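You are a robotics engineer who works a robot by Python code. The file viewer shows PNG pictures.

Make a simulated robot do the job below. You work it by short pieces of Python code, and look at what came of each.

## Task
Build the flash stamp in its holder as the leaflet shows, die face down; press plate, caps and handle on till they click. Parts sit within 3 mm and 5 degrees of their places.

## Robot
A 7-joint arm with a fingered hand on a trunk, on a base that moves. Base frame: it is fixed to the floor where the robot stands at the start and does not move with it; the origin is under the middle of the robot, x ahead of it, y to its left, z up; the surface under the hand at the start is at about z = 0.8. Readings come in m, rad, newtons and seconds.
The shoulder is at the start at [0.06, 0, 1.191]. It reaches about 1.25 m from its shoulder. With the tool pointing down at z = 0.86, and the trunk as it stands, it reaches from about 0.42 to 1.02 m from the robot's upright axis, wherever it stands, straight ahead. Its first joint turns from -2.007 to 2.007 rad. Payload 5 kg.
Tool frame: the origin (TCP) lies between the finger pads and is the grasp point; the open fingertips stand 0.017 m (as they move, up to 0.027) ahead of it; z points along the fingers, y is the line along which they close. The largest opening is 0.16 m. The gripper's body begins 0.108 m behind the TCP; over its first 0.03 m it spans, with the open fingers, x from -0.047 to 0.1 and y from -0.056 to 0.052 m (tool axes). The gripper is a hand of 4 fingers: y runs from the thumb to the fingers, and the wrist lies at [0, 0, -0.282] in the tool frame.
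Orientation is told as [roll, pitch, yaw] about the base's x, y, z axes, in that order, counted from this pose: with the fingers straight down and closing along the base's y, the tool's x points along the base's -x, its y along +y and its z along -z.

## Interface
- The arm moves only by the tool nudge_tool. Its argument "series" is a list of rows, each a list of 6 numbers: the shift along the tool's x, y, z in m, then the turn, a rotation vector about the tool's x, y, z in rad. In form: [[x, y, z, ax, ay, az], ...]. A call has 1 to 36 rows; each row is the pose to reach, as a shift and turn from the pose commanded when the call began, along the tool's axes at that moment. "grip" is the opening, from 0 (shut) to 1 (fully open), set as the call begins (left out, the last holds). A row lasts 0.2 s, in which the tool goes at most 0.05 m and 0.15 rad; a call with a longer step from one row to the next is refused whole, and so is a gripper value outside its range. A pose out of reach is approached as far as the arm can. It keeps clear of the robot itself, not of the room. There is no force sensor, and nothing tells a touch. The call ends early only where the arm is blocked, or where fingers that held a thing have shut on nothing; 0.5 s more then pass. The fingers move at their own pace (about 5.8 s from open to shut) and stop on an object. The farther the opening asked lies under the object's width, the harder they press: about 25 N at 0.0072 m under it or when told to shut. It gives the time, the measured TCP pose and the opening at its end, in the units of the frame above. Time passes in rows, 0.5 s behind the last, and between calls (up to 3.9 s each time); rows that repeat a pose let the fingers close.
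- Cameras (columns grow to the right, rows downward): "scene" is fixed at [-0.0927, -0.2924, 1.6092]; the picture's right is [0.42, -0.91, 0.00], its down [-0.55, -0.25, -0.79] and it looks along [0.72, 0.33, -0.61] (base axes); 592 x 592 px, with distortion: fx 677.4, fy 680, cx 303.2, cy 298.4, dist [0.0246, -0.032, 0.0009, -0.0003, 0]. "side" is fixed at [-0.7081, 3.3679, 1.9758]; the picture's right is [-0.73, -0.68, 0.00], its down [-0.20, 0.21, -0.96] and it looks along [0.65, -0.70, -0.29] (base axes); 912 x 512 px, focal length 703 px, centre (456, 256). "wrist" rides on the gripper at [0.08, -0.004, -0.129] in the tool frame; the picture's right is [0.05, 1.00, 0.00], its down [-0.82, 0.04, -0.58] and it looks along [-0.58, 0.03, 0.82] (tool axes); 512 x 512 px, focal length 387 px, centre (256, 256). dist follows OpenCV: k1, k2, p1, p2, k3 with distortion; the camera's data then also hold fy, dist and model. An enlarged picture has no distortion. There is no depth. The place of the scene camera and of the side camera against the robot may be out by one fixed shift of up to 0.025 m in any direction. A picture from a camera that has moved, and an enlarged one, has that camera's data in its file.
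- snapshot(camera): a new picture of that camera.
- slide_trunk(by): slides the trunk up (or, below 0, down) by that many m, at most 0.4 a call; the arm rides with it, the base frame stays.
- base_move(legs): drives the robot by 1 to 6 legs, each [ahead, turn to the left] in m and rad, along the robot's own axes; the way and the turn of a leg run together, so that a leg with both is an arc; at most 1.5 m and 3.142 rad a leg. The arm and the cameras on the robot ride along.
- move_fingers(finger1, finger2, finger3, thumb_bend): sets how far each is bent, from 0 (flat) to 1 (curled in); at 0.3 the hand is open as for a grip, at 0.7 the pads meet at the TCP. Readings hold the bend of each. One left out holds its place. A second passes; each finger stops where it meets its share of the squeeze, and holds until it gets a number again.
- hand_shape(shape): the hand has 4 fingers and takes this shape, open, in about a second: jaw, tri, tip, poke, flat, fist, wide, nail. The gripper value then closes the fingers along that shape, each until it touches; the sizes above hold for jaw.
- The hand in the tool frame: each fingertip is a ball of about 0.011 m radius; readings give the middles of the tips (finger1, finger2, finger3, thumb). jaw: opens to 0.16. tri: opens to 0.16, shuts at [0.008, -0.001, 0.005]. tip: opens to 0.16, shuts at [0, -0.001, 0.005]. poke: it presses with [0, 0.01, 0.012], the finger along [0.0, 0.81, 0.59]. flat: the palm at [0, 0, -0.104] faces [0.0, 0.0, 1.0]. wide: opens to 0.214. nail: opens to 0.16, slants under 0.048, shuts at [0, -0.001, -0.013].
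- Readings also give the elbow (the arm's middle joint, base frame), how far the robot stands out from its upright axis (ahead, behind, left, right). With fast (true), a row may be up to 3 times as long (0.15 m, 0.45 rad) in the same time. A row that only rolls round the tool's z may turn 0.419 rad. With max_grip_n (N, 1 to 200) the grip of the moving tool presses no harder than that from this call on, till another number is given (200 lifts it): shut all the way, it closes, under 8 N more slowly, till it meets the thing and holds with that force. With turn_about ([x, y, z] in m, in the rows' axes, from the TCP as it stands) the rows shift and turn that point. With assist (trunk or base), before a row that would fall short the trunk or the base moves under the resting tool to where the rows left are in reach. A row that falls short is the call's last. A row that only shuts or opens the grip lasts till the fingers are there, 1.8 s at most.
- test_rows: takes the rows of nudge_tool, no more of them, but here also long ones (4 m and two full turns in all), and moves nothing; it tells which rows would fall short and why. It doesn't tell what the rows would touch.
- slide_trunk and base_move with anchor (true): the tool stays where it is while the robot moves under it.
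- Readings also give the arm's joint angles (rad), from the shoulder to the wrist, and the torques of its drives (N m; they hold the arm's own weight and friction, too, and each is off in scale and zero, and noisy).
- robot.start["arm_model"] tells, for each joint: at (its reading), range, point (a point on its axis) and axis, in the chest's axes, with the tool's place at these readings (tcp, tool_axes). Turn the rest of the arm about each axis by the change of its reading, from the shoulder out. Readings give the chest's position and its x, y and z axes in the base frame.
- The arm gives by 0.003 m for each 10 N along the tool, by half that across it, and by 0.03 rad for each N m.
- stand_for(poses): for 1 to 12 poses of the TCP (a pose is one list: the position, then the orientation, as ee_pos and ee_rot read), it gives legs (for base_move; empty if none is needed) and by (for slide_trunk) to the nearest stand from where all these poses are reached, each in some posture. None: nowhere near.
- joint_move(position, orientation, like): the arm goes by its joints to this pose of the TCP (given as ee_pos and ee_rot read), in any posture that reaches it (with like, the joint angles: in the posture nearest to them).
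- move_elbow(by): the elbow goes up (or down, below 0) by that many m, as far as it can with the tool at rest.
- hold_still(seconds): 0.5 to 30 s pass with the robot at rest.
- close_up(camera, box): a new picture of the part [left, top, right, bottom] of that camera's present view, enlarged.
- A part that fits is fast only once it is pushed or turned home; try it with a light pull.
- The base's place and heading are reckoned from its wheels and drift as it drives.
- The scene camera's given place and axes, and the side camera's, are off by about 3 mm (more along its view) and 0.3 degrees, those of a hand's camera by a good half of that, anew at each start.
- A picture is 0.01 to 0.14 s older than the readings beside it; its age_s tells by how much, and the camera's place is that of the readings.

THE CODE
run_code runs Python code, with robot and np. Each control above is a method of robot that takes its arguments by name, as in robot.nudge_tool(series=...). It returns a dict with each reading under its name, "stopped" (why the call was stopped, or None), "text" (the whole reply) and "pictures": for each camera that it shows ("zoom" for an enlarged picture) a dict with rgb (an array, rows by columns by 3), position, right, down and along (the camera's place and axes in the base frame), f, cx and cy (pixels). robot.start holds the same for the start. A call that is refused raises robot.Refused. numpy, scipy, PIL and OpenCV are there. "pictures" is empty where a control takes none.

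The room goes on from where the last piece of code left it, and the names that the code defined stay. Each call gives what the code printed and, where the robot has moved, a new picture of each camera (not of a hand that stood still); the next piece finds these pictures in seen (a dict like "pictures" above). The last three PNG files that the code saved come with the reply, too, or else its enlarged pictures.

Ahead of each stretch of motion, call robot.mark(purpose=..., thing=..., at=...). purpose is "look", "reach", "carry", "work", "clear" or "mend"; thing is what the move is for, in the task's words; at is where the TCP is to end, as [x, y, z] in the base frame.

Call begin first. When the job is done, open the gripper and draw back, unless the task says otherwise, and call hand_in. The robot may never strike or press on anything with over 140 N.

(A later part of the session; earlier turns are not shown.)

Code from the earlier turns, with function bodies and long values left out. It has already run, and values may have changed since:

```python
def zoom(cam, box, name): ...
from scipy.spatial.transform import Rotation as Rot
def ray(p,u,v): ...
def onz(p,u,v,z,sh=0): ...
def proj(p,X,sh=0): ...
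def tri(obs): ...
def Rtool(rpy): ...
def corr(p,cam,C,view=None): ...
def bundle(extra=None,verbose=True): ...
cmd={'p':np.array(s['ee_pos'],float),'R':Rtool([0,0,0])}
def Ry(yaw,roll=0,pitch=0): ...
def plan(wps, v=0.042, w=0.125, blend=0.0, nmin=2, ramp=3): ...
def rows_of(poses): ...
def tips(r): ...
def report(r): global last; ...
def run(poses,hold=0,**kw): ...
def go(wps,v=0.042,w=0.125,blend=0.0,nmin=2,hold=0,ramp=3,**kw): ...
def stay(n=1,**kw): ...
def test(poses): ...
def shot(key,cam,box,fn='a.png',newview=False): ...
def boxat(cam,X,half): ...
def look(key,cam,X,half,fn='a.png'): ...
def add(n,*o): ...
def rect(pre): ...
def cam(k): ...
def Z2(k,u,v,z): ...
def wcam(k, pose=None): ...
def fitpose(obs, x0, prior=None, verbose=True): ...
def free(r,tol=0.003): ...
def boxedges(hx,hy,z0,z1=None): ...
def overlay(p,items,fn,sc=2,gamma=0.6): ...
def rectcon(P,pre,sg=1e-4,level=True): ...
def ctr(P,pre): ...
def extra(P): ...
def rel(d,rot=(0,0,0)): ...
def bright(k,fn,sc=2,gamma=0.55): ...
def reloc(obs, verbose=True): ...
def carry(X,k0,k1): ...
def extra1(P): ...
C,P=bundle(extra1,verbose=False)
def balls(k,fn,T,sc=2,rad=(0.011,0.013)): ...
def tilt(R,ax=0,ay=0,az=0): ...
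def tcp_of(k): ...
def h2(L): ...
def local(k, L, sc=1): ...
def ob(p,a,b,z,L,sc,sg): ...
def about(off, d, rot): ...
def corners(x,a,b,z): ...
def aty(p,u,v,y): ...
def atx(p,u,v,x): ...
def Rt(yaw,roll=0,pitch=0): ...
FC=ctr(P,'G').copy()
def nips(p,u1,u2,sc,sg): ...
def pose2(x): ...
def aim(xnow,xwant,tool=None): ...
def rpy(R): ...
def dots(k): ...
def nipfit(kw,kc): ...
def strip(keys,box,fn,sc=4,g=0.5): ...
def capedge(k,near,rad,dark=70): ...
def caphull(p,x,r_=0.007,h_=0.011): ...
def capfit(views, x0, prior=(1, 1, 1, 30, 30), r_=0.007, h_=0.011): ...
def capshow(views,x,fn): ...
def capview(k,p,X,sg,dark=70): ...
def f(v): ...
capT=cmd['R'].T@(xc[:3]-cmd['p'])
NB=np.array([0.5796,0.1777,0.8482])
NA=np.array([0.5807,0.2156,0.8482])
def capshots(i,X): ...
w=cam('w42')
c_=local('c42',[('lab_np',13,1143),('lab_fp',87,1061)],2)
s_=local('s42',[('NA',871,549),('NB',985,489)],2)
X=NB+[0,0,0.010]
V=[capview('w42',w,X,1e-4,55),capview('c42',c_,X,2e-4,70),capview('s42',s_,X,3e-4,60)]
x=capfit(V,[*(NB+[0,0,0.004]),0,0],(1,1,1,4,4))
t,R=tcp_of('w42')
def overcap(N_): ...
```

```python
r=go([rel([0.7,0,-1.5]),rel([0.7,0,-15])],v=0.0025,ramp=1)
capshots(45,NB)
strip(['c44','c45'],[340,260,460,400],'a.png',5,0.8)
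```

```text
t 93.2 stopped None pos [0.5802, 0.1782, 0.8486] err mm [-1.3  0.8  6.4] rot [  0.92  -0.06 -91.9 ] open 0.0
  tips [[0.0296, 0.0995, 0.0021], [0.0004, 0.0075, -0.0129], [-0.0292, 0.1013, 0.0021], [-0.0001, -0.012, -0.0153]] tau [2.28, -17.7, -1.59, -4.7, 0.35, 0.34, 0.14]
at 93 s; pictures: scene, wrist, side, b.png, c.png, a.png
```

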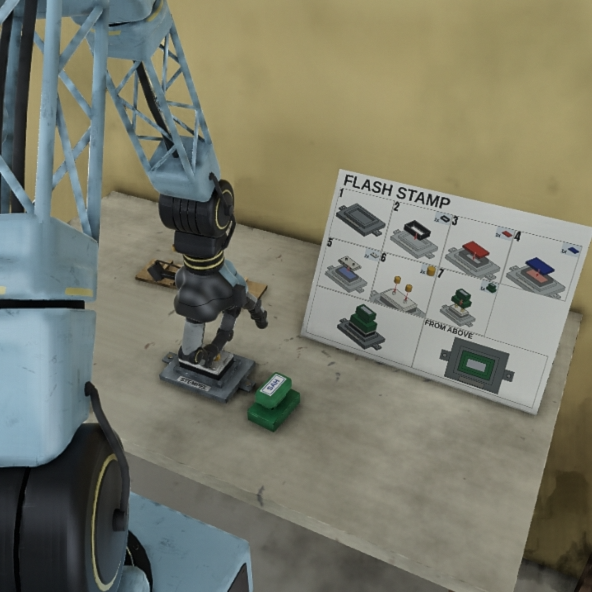

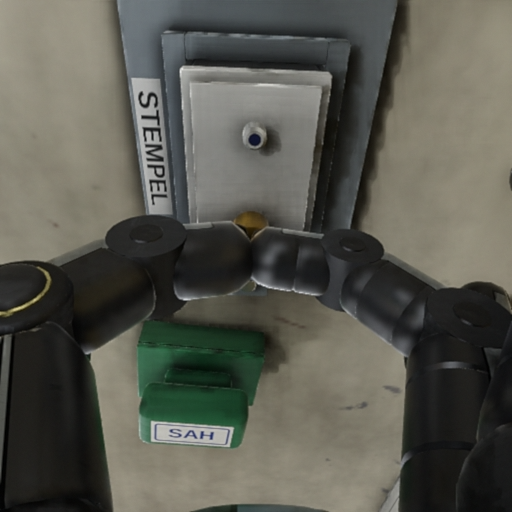

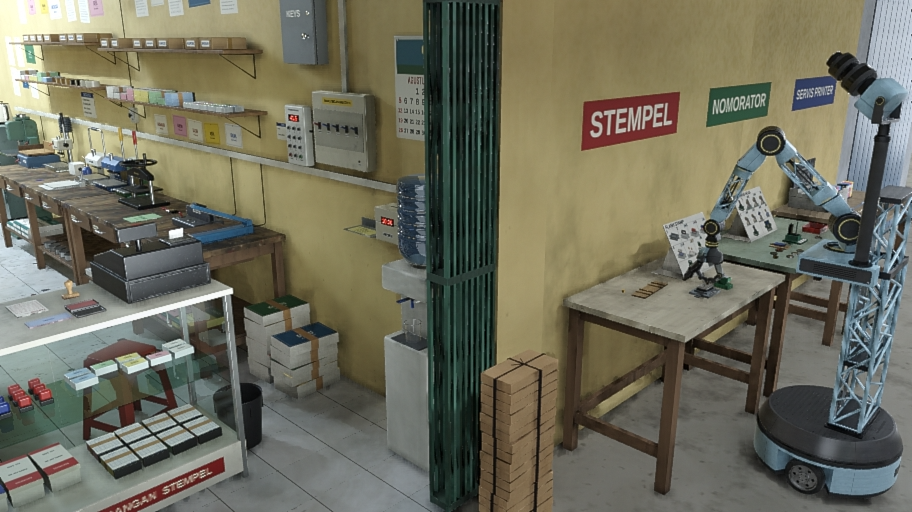

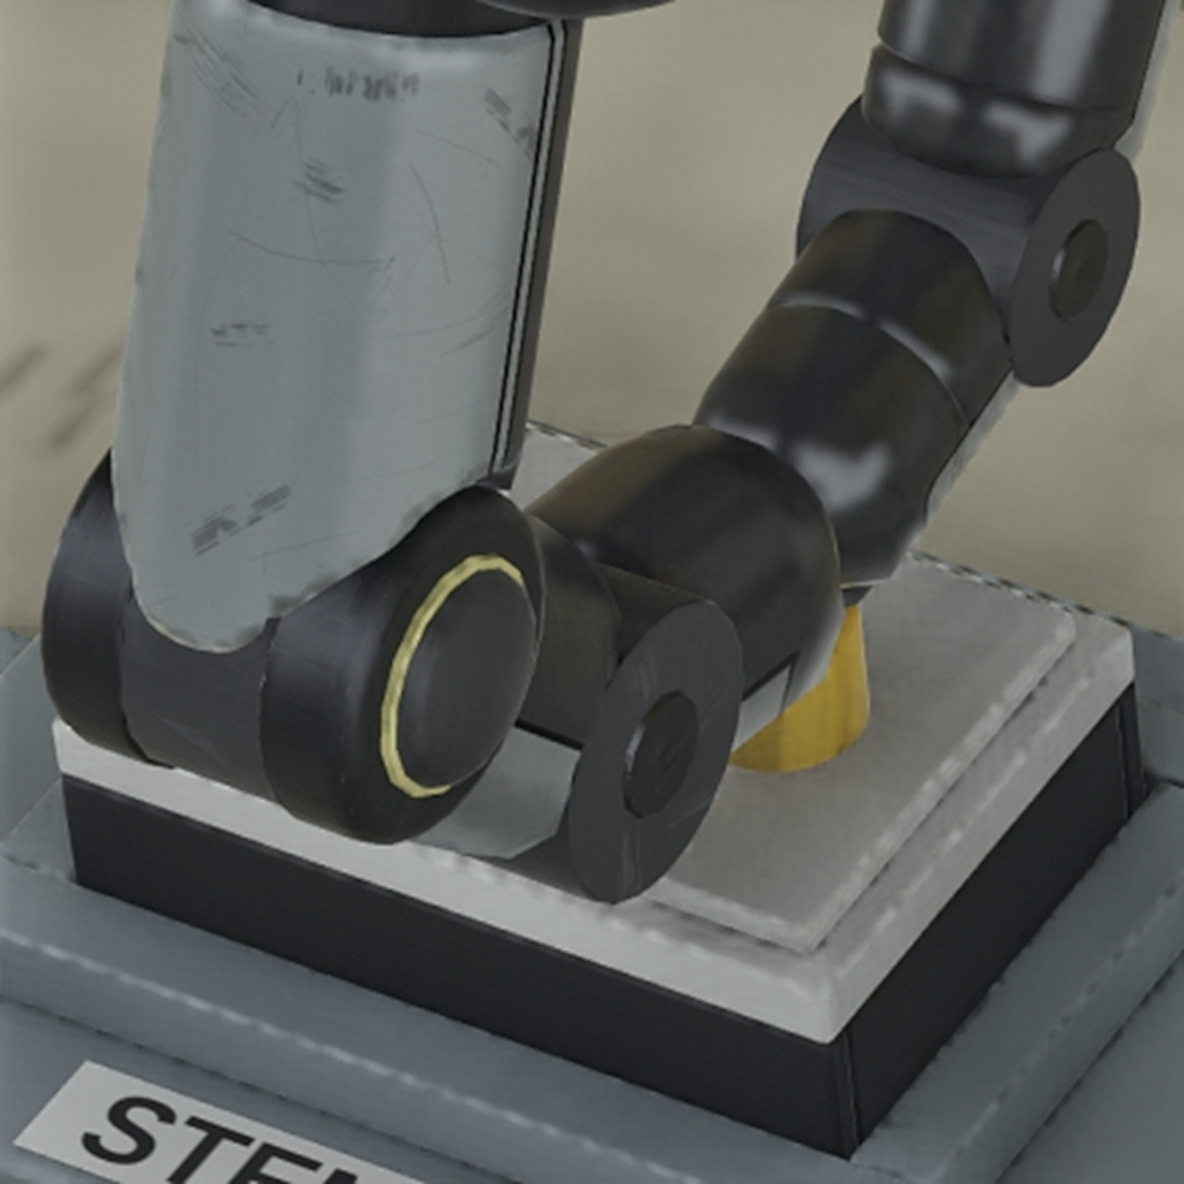

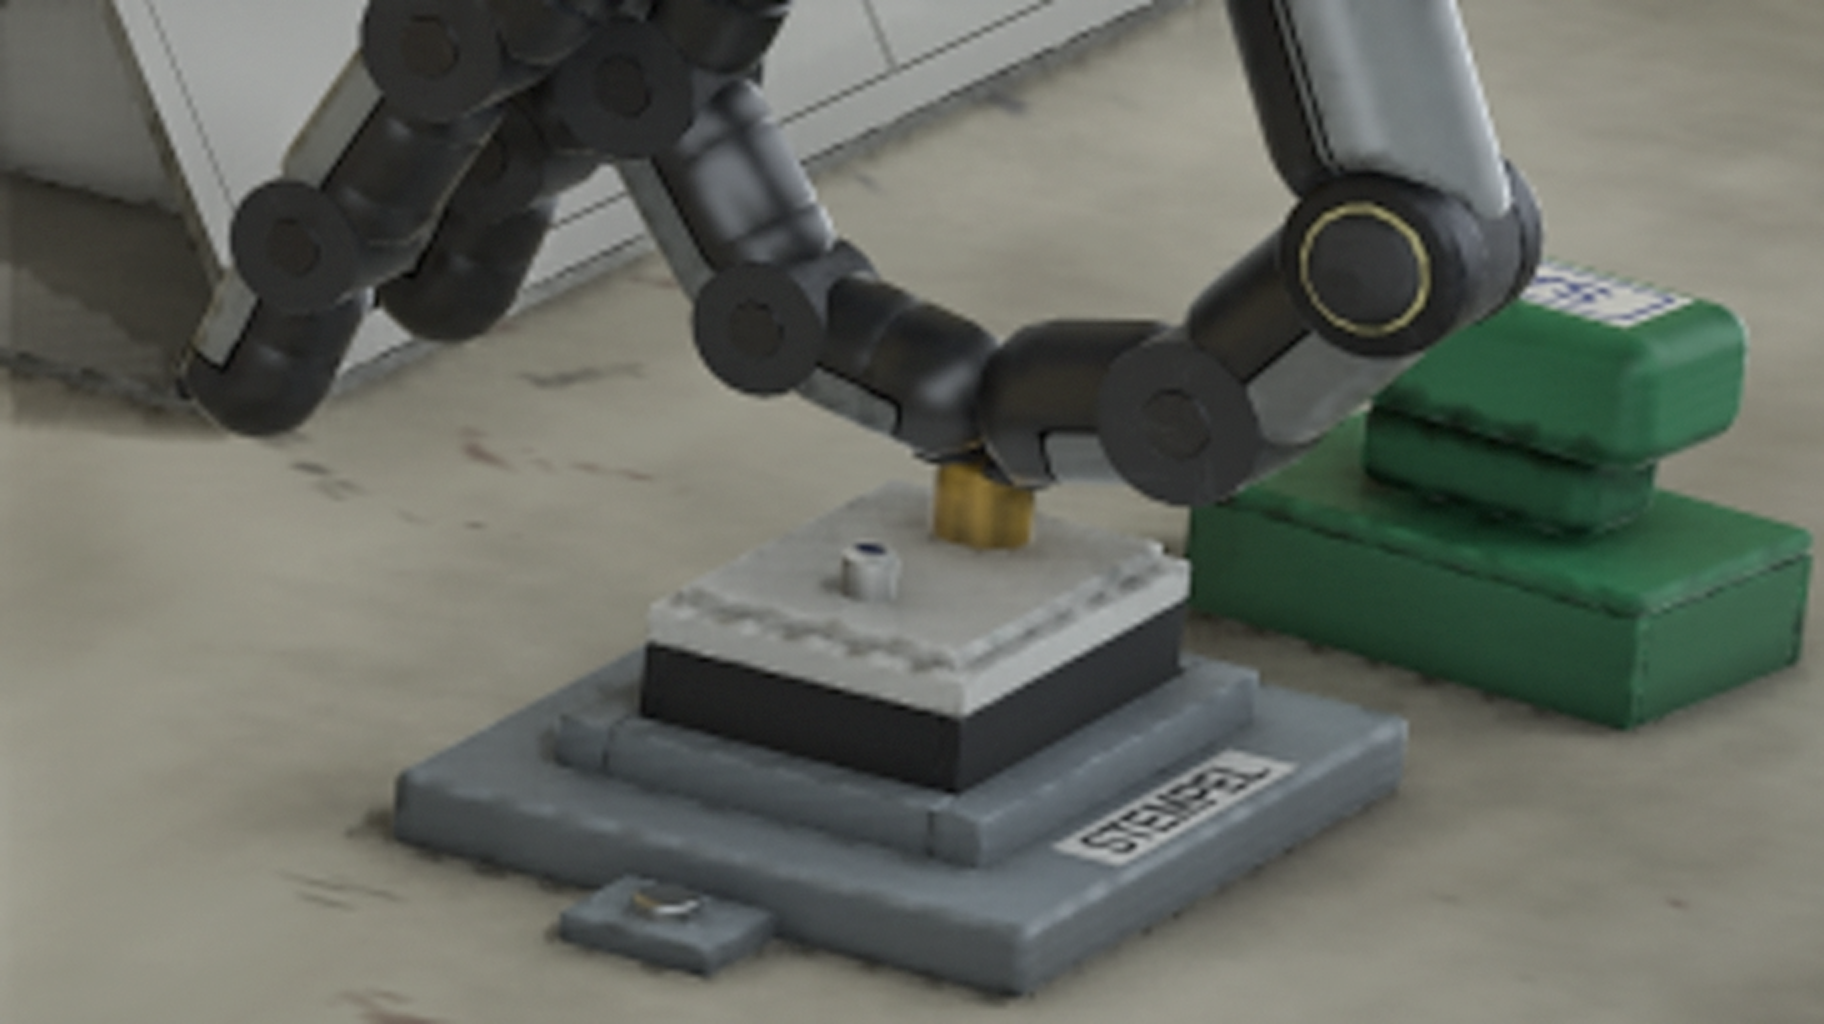

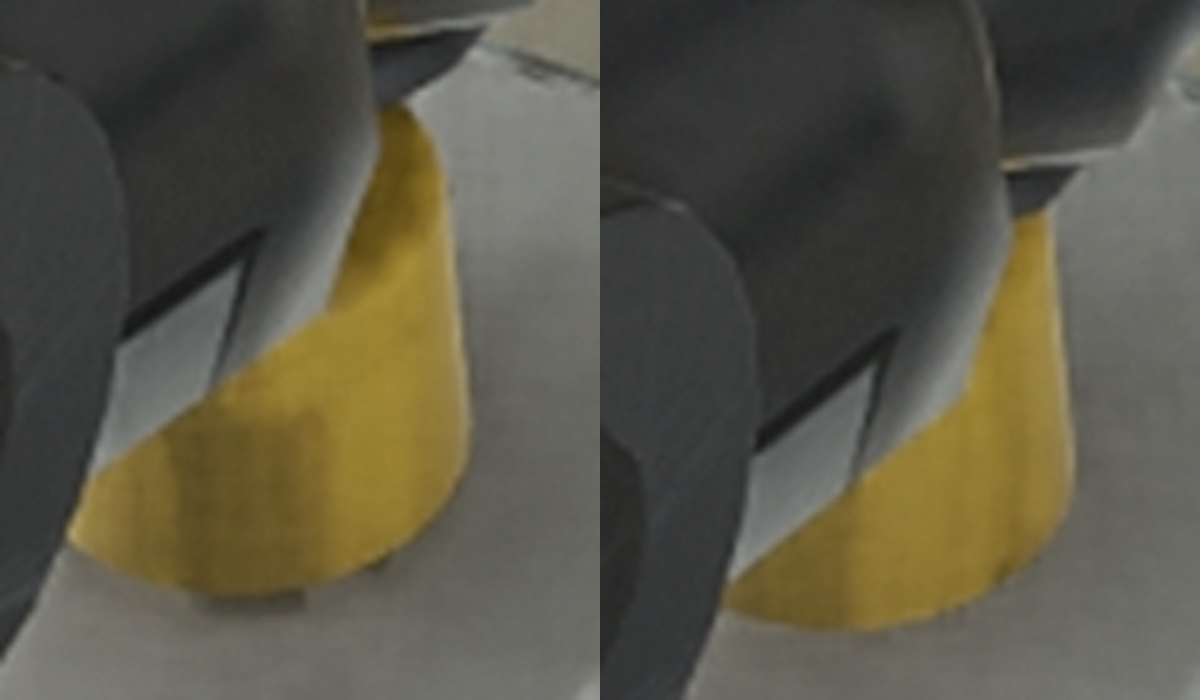

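```python
c2=np.array([0.8758,0.4533,0.8123]);Rc=Ry(-12,2,0)
robot.mark(purpose='reach',thing='cap',at=[0.8758,0.4533,0.801])
p0=cmd['p'].copy()
pre=[rel([0,0,z]) for z in(6,16)]
sv=dict(cmd);cmd['p'],cmd['R']=pre[-1]
pl=plan([([p0[0],p0[1],0.872],None),([p0[0]+0.02,p0[1]+0.02,0.882],Ry(-87,0.6,0)),([c2[0]-0.012,c2[1]-0.011,0.862],Rc),([c2[0],c2[1],0.848],Rc),([c2[0],c2[1],0.822],Rc)],v=0.038,blend=0.007,ramp=2)
cmd.update(sv)
print(robot.test_rows(series=rows_of(pre+pl+[(np.array([c2[0],c2[1],0.80]),Rc)]))['text'])
r=run(pre+pl,grip=0.16)
look('w46','wrist',c2+[0,0,0.005],0.035,'a.png');bright('w46','a.png',1,0.8)
look('c46','scene',FC+[0,0,0.015],0.05,'b.png')
```

```text
every row is in reach
fingertips at the last pose, as now bent (base frame): [[0.866, 0.557, 0.801], [0.876, 0.459, 0.813], [0.925, 0.545, 0.801], [0.872, 0.441, 0.814]]
t 97.1 stopped None pos [0.8756, 0.4541, 0.8218] err mm [-0.2  0.8 -0.2] rot [  1.72   0.06 -12.09] open 0.0256
  tips [[0.0302, 0.1243, -0.0146], [0.0004, 0.0223, -0.0122], [-0.0307, 0.1249, -0.015], [0.0003, -0.0266, -0.0138]] tau [1.94, -46.69, 0.78, -15.35, 0.43, 0.48, 0.16]
at 97 s; pictures: scene, wrist, side, a.png, b.png
```

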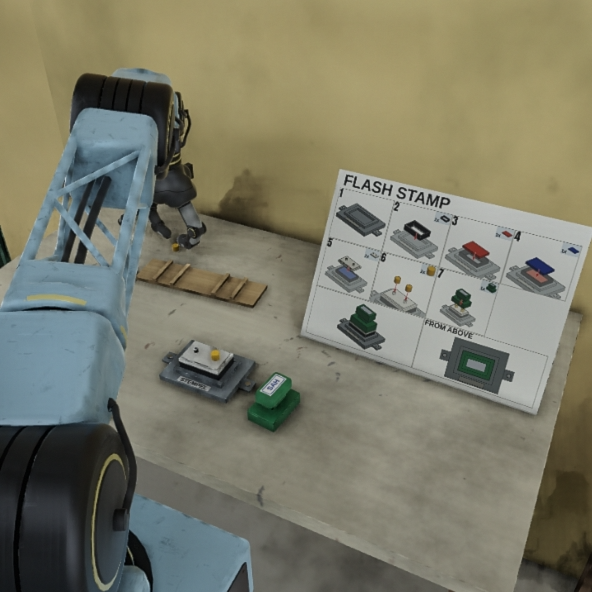

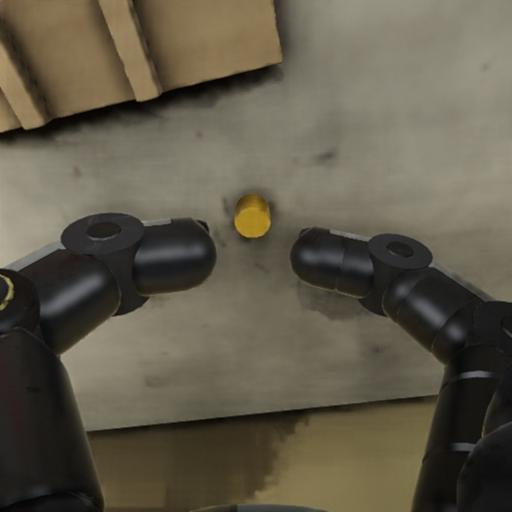

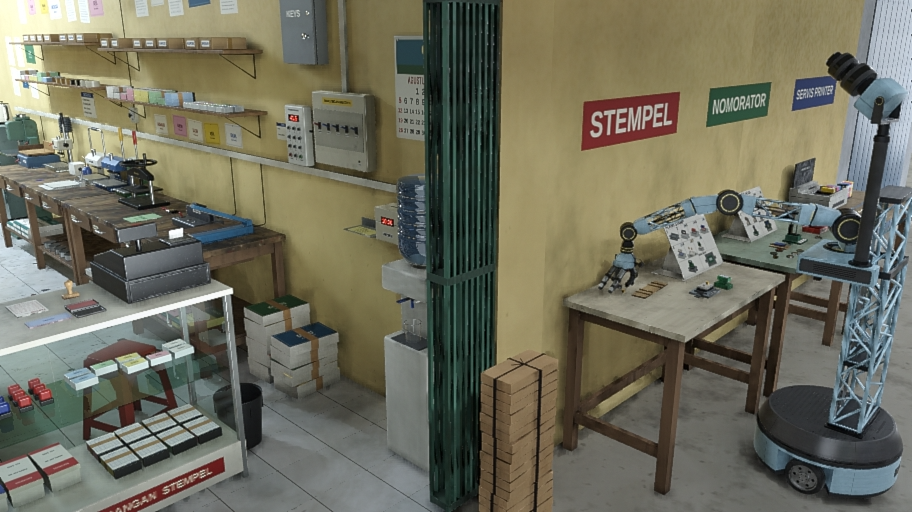

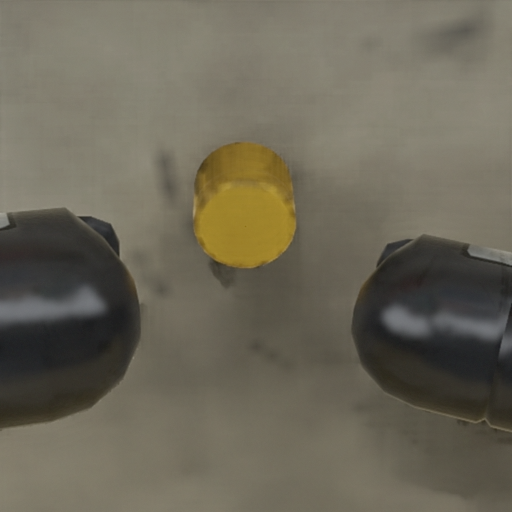

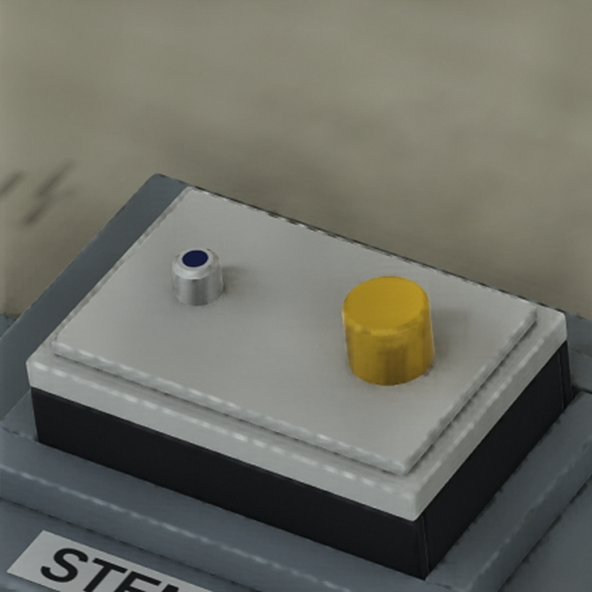

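```python
X=onz(wcam('w46'),245,226,0.8127);print(X)
off=cmd['R']@np.array([0.0002,-0.0011,-0.012]);tg=np.array([X[0]-off[0],X[1]-off[1],0.8005]);print(tg)
r=go([(tg,Rc)],v=0.009,ramp=2)
look('w47','wrist',c2,0.03,'a.png');bright('w47','a.png',1,0.8)
V=[capview('w47',wcam('w47'),c2-[0,0,0.006],1e-4,55)]
x=capfit(V,[c2[0],c2[1],0.8005,0,0],(1,1,0.0001,0.3,0.3));dT=cmd['R'].T@(x[:3]+[0,0,0.012]-cmd['p']);print('cap top in tool',dT)
```

```text
[0.8749 0.4527 0.8127]
[0.8754 0.4541 0.8005]
t 98.4 stopped None pos [0.8722, 0.4539, 0.7997] err mm [-3.2 -0.2 -0.8] rot [  1.72   0.06 -12.09] open 0.0256
  tips [[0.0302, 0.1243, -0.0146], [0.0004, 0.0223, -0.0122], [-0.0307, 0.1249, -0.015], [0.0003, -0.0266, -0.0138]] tau [1.15, -45.93, 1.12, -15.72, 0.41, 0.38, 0.19]
cap [ 0.8758  0.453   0.8005  0.0003 -0.003 ] cost 0.74
cap top in tool [-0.0006 -0.0006 -0.012 ]
at 98 s; pictures: scene, wrist, side, a.png
```

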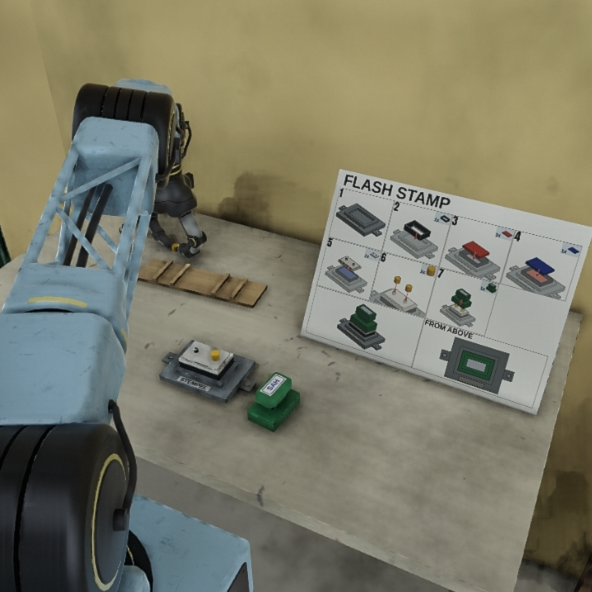

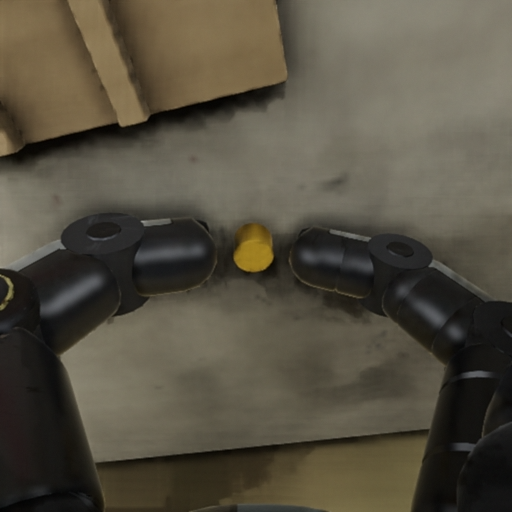

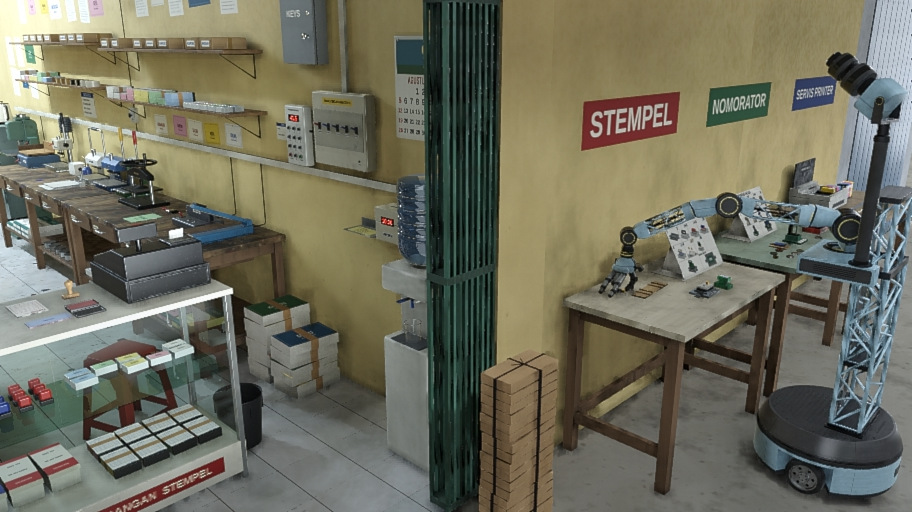

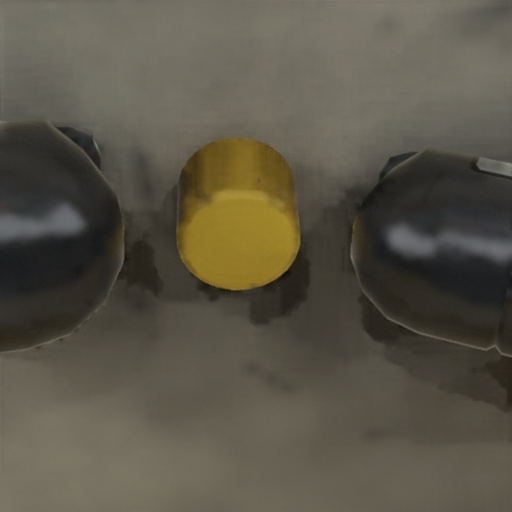

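```python
r=run([rel(0.3*Rc[:,1]-0.3*Rc[:,0])]*4,grip=0.0,max_grip_n=5)
if 0.007<r['opening']<0.0135:
    robot.mark(purpose='carry',thing='cap',at=[0.582,0.2156,0.843])
    r=run([rel([0,0,z]) for z in(5,13,21,29)])
look('w48','wrist',c2+[0,0,0.029],0.03,'b.png');bright('w48','b.png',2,0.8)
V=[capview('w48',wcam('w48'),c2+[0,0,0.023],1e-4,55)]
xc=capfit(V,[c2[0],c2[1],0.8005+0.029,0,0],(1,1,0.0001,10,10));capshow(V,xc,'a.png')
capT=cmd['R'].T@(xc[:3]-cmd['p']);capA=cmd['R'].T@Rot.from_euler('xy',xc[3:5],degrees=True).as_matrix()[:,2];print('cap bottom in tool',capT,'axis',capA)
```

```text
t 100.4 stopped None pos [0.8755, 0.455, 0.8023] err mm [-0.2  0.7  1.8] rot [  2.52  -0.06 -12.09] open 0.009
  tips [[0.0298, 0.1118, -0.0029], [0.0003, 0.0137, -0.0125], [-0.03, 0.1078, -0.0026], [0.0004, -0.0192, -0.014]] tau [4.09, -43.02, 0.01, -13.42, 0.09, 0.88, 0.2]
t 101.7 stopped None pos [0.8742, 0.4543, 0.8277] err mm [-1.5 -0.  -1.8] rot [  1.95  -0.11 -11.97] open 0.009
  tips [[0.0307, 0.1104, -0.0025], [0.0003, 0.0137, -0.0125], [-0.0298, 0.1007, 0.002], [0.0004, -0.0192, -0.014]] tau [1.77, -46.95, 1.25, -15.37, 0.39, 0.36, 0.18]
cap [ 0.8761  0.4514  0.8295 -0.5667  1.7602] cost 2.28
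cap bottom in tool [-0.0009 -0.0028 -0.0001] axis [-0.028   0.0509 -0.9983]
at 102 s; pictures: scene, wrist, side, b.png, a.png
```

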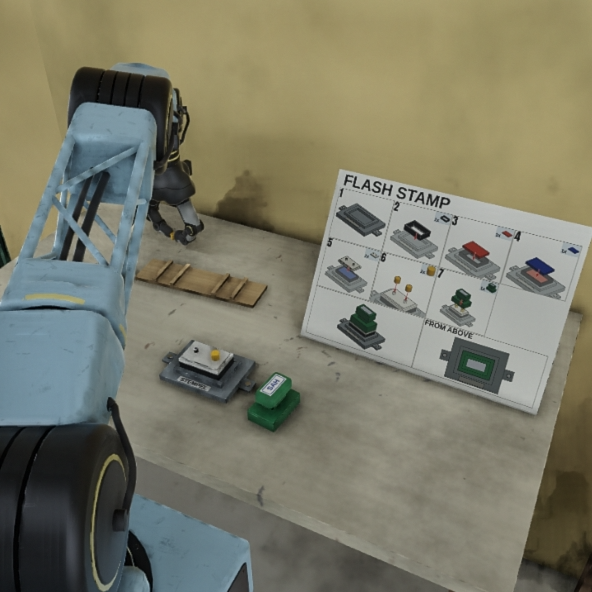

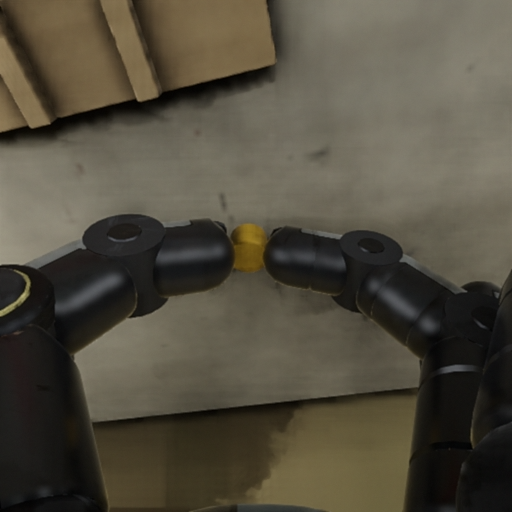

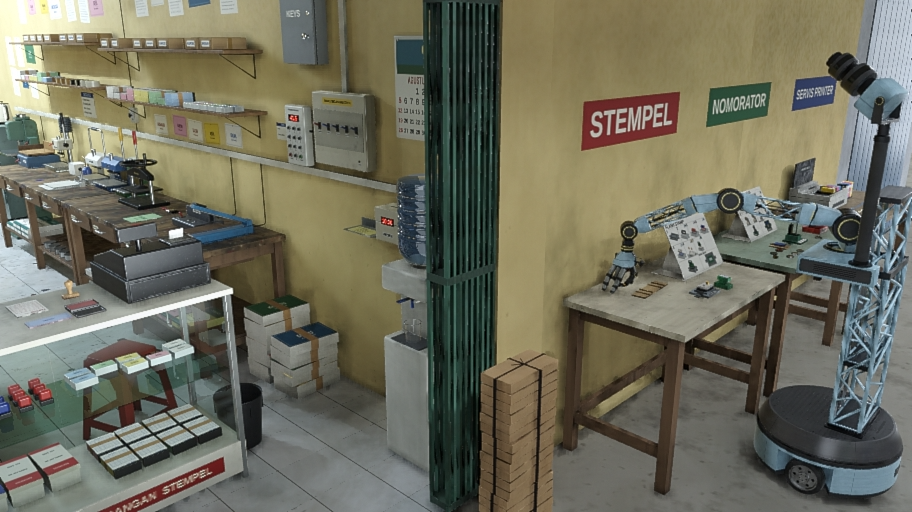

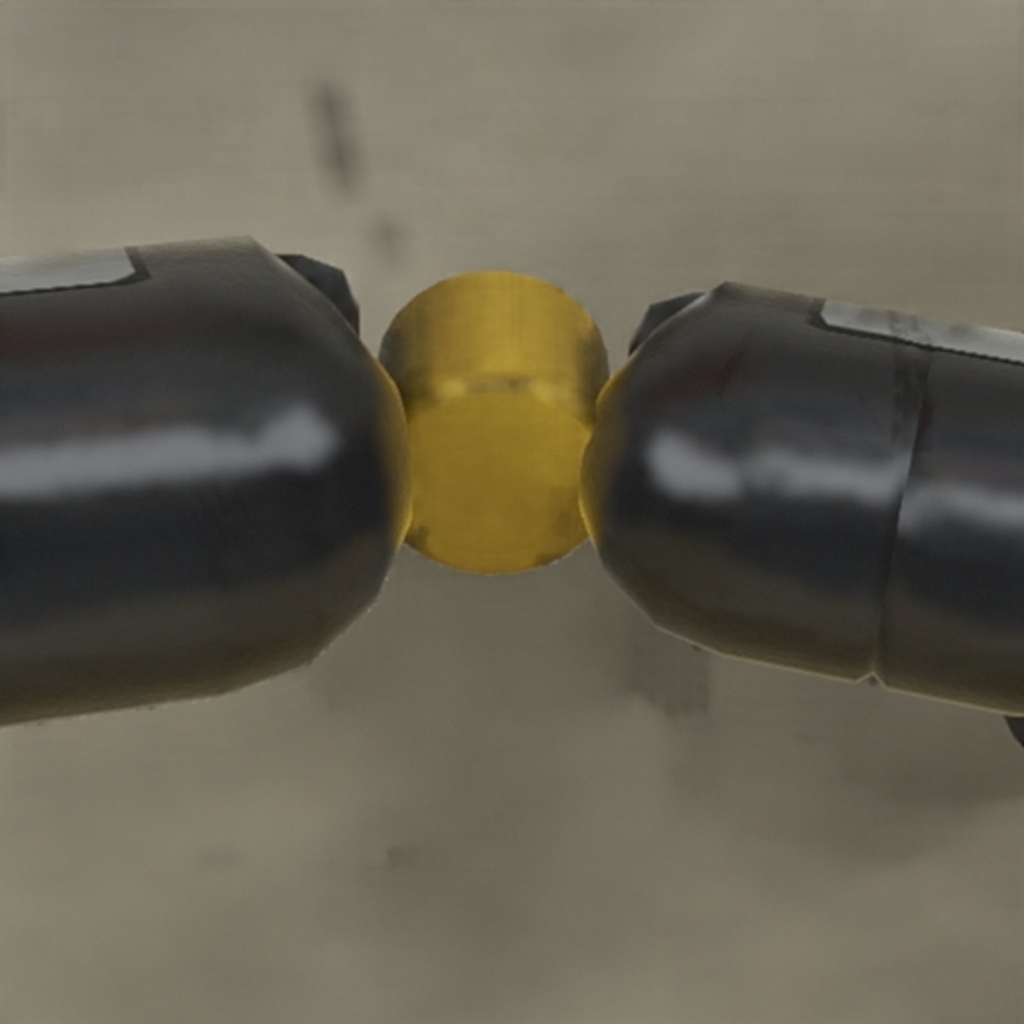

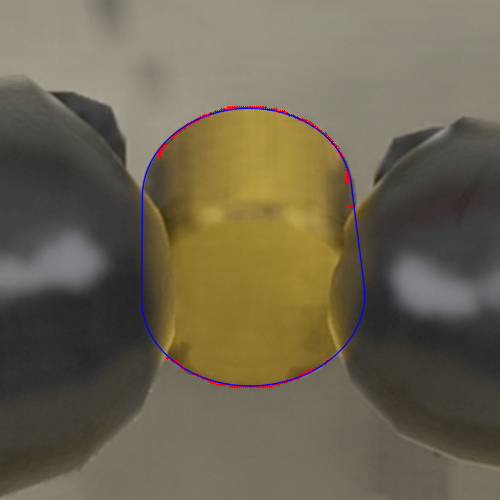

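```python
Rp=Ry(-92,2.7,0)
tg=NA+[0,0,0.0052]-Rp@capT+[0.0003,0,0];print(tg)
p0=cmd['p'].copy()
r=go([([p0[0]-0.003,p0[1]-0.002,0.852],None),([p0[0]-0.03,p0[1]-0.024,0.868],Ry(-18,2,0)),([tg[0]+0.012,tg[1]+0.01,0.878],Rp),([tg[0],tg[1],0.869],Rp),(tg,Rp)],v=0.03,blend=0.006,ramp=2)
capshots(49,NA)
```

```text
[0.5838 0.2164 0.8534]
t 105.3 stopped None pos [0.5813, 0.2174, 0.8519] err mm [-2.5  1.  -1.5] rot [  2.35   0.   -91.96] open 0.009
  tips [[0.0307, 0.1104, -0.0025], [0.0003, 0.0137, -0.0125], [-0.0298, 0.1007, 0.002], [0.0004, -0.0192, -0.014]] tau [0.85, -29.39, -3.35, -8.45, 0.24, 0.42, 0.15]
at 105 s; pictures: scene, wrist, side, a.png, b.png, c.png
```

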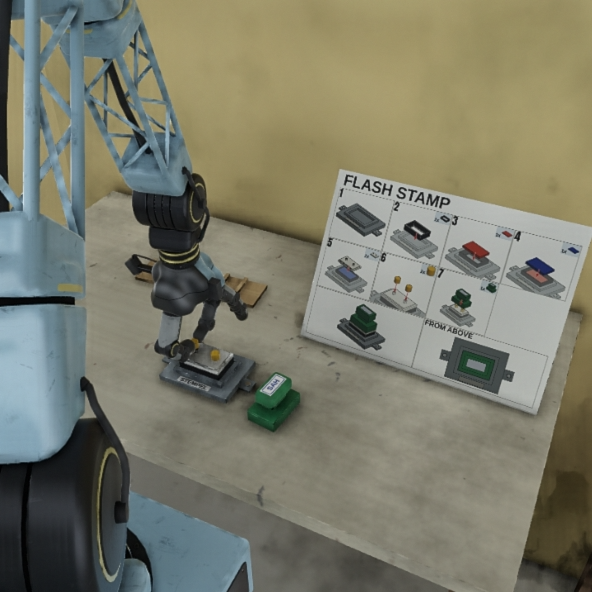

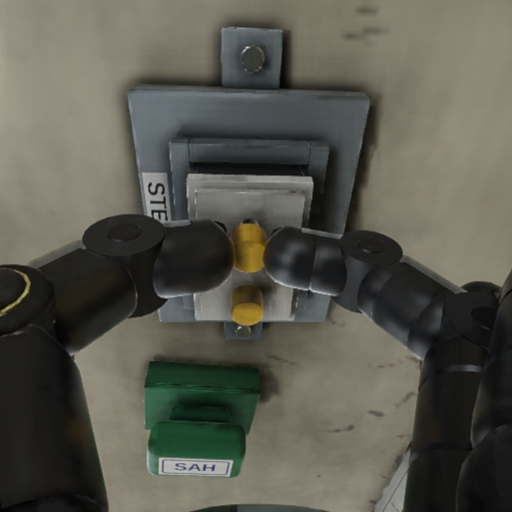

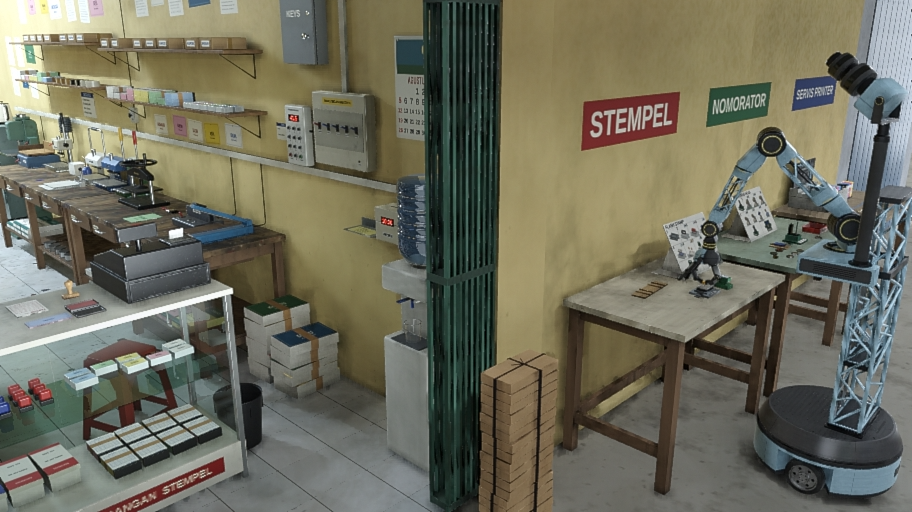

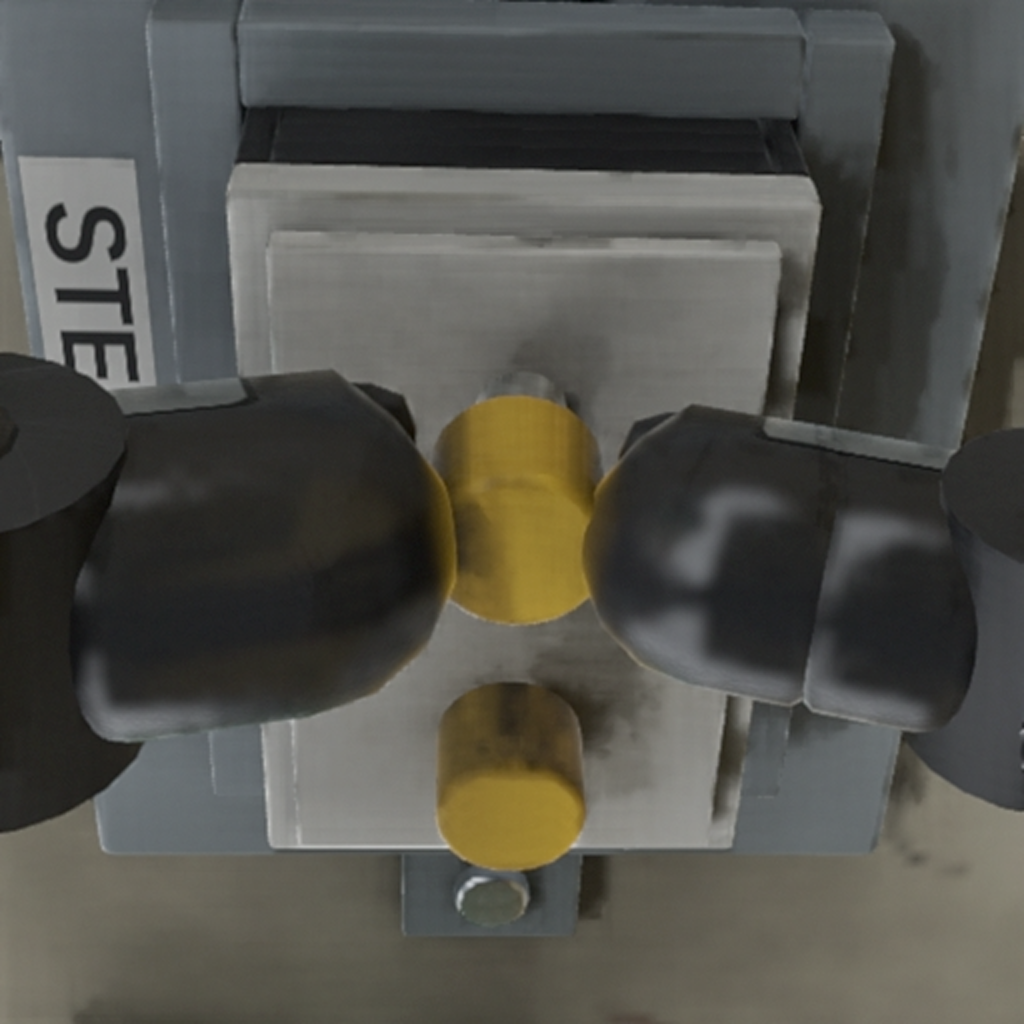

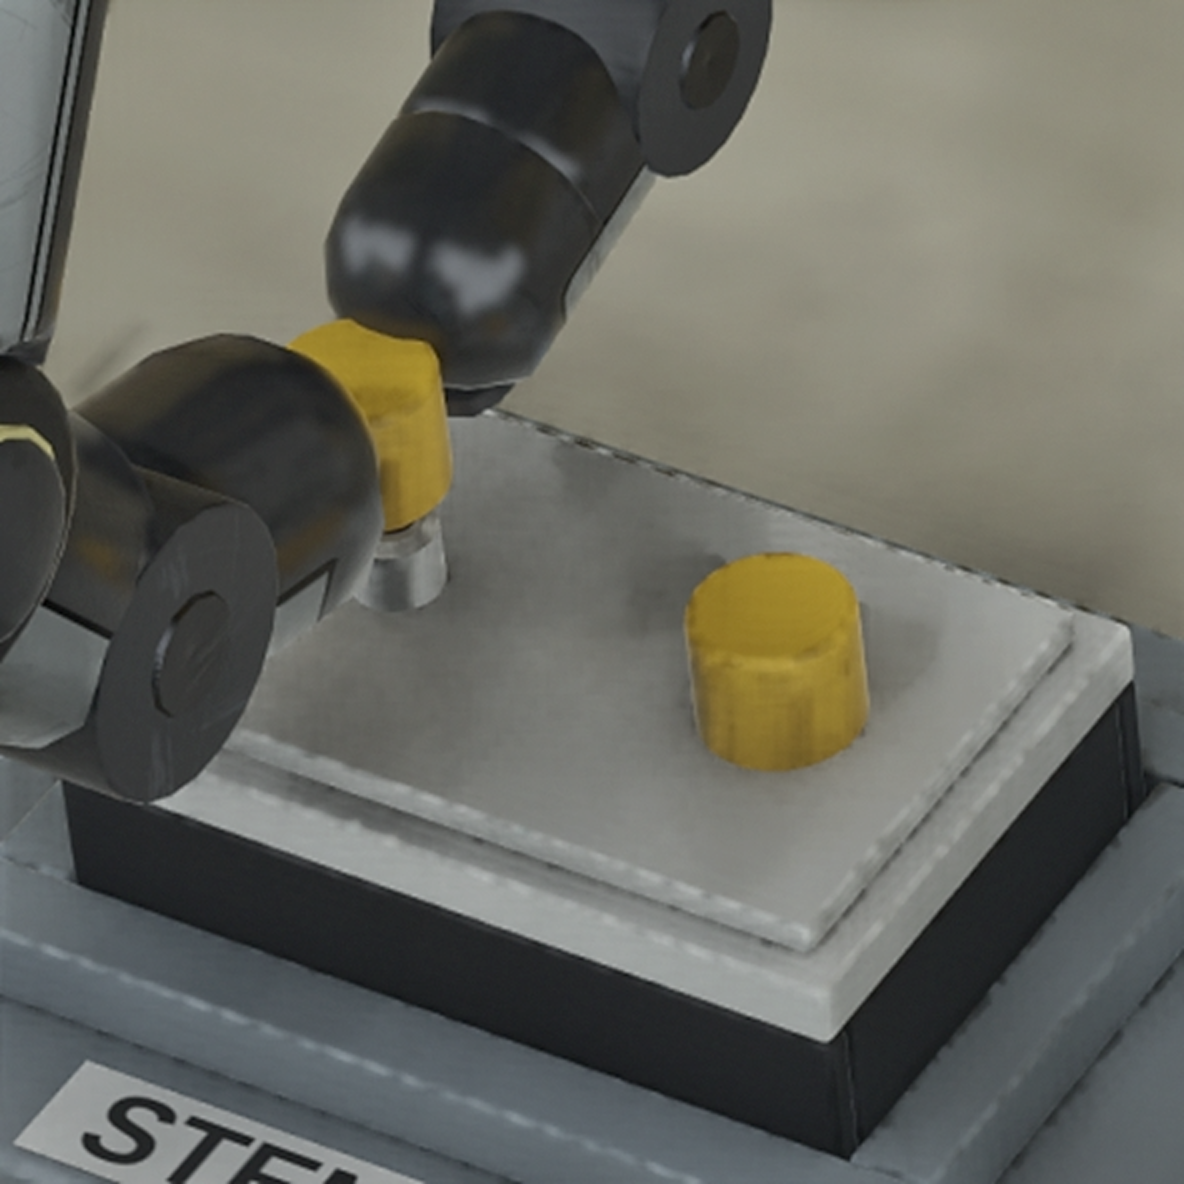

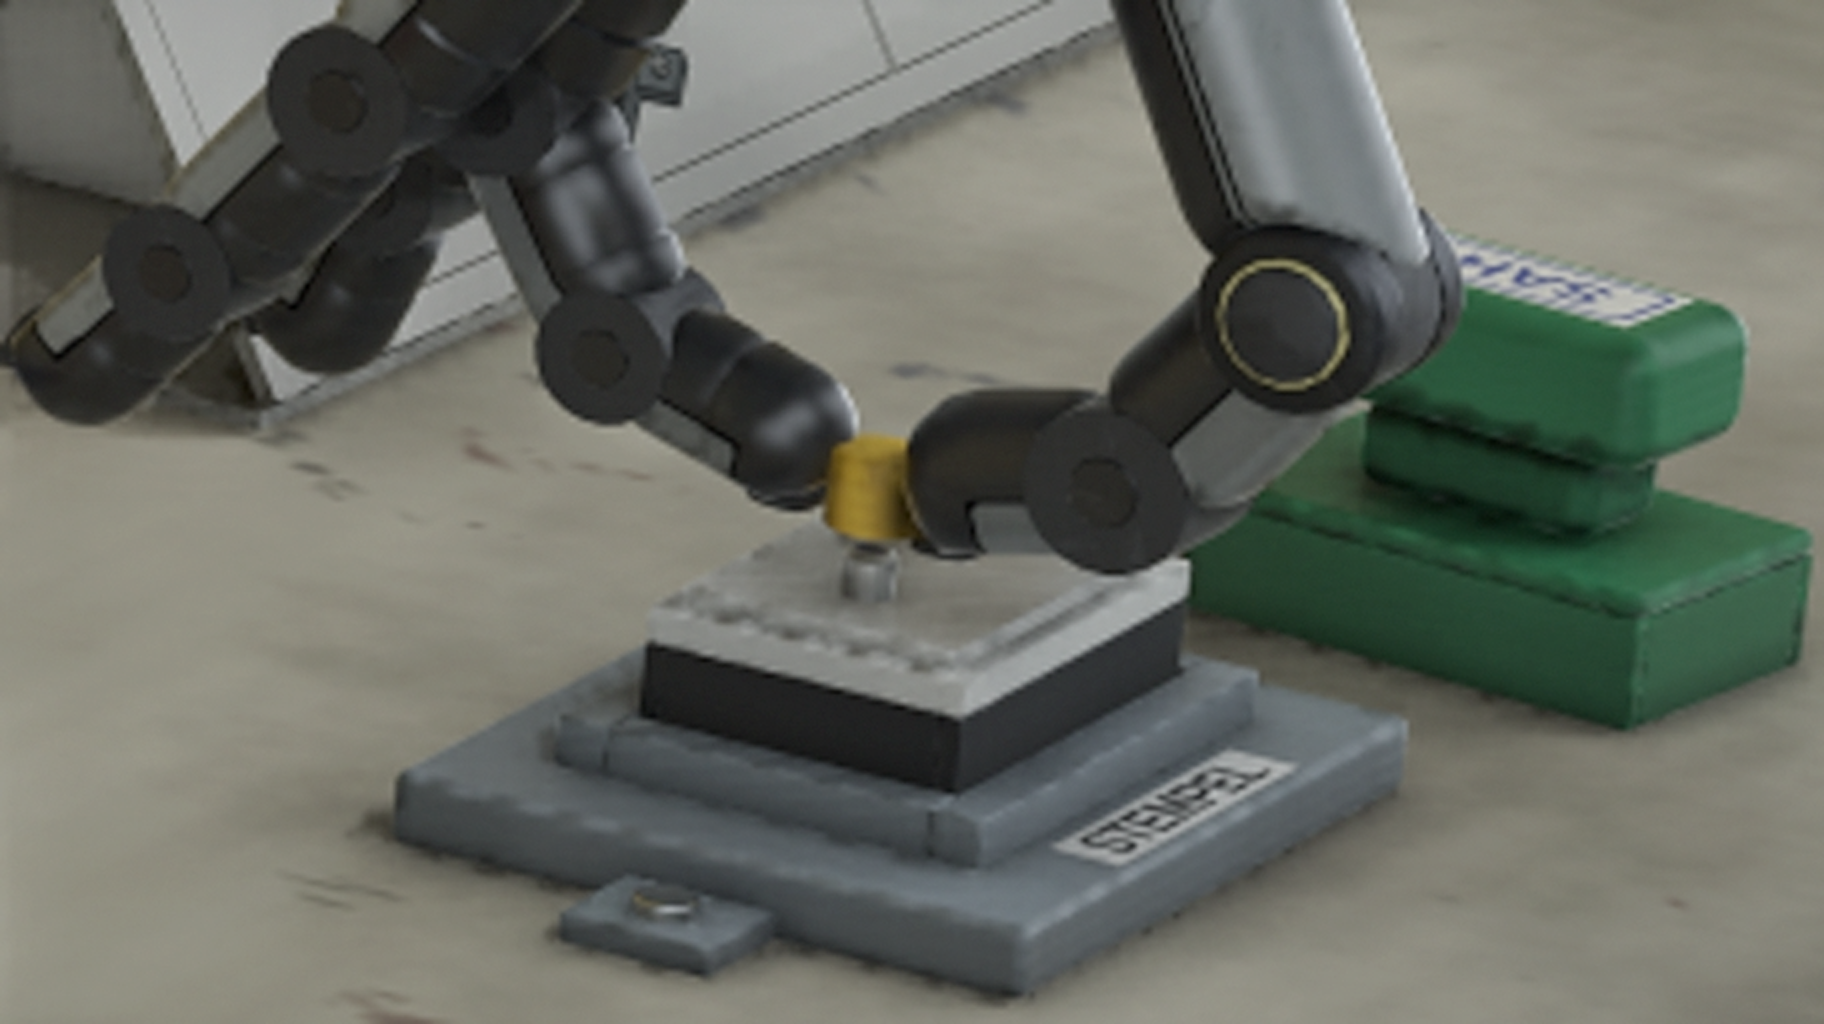

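```python
reloc(h2([('w49','lab_np',17,156),('w49','lab_fp',133,158),('w49','boltR',492,902),('w49','in_np',243,105),('w49','in_fp',799,120),('w49','rim_fp',896,39)]))
w=cam('w49');c_=local('c49',[('lab_np',13,1143),('lab_fp',87,1061)],2);s_=local('s49',[('NA',871,549),('NB',985,489)],2)
print('port foot in wrist',proj(w,NA+[0,0.004,-0.0072])*2)
X=NA+[0,0,0.010]
V=[capview('w49',w,X,1e-4,55),capview('c49',c_,X,2e-4,70),capview('s49',s_,X,3e-4,60)]
x=capfit(V,[*(NA+[0,0,0.004]),0,0],(1,1,1,0.4,0.4));capshow(V,x,'a.png');print('offset mm',(x[:3]-NA)*1000)
t,R=tcp_of('w49');print('by hand model',(t+R@capT-NA)*1000)
X=NB+[0,0,-0.001]
V=[capview('w49',w,X,1e-4,55),capview('c49',c_,X,2e-4,70)]
x=capfit(V,[*(NB+[0,0,-0.007]),0,0],(1,1,1,0.1,0.1));capshow(V,x,'b.png');print('seated cap offset mm',(x[:3]-NB)*1000)
```

```text
reloc [-0.0005 -0.0008 -0.0011 -0.0012  0.0003  0.0018] [ 0.3 -0.4  0.3 -0.1  0.5  0.5  0.2  0.9 -1.2  0.1 -0.6 -0.9]
c49 px off [[0.1, 0.7], [0.1, 1.0]]
s49 px off [[0.9, 0.2], [-0.2, -0.2]]
port foot in wrist [527.1247 370.2882]
cap [ 0.5795  0.217   0.8526 -0.0029  0.232 ] cost 9.38
offset mm [-1.1867  1.4347  4.3772]
by hand model [-1.3334  0.9199  3.5602]
cap [ 0.5796  0.1777  0.8409 -0.0023 -0.0128] cost 24.92
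seated cap offset mm [ 0.0275  0.0388 -7.3227]
at 105 s; pictures: a.png, b.png
```

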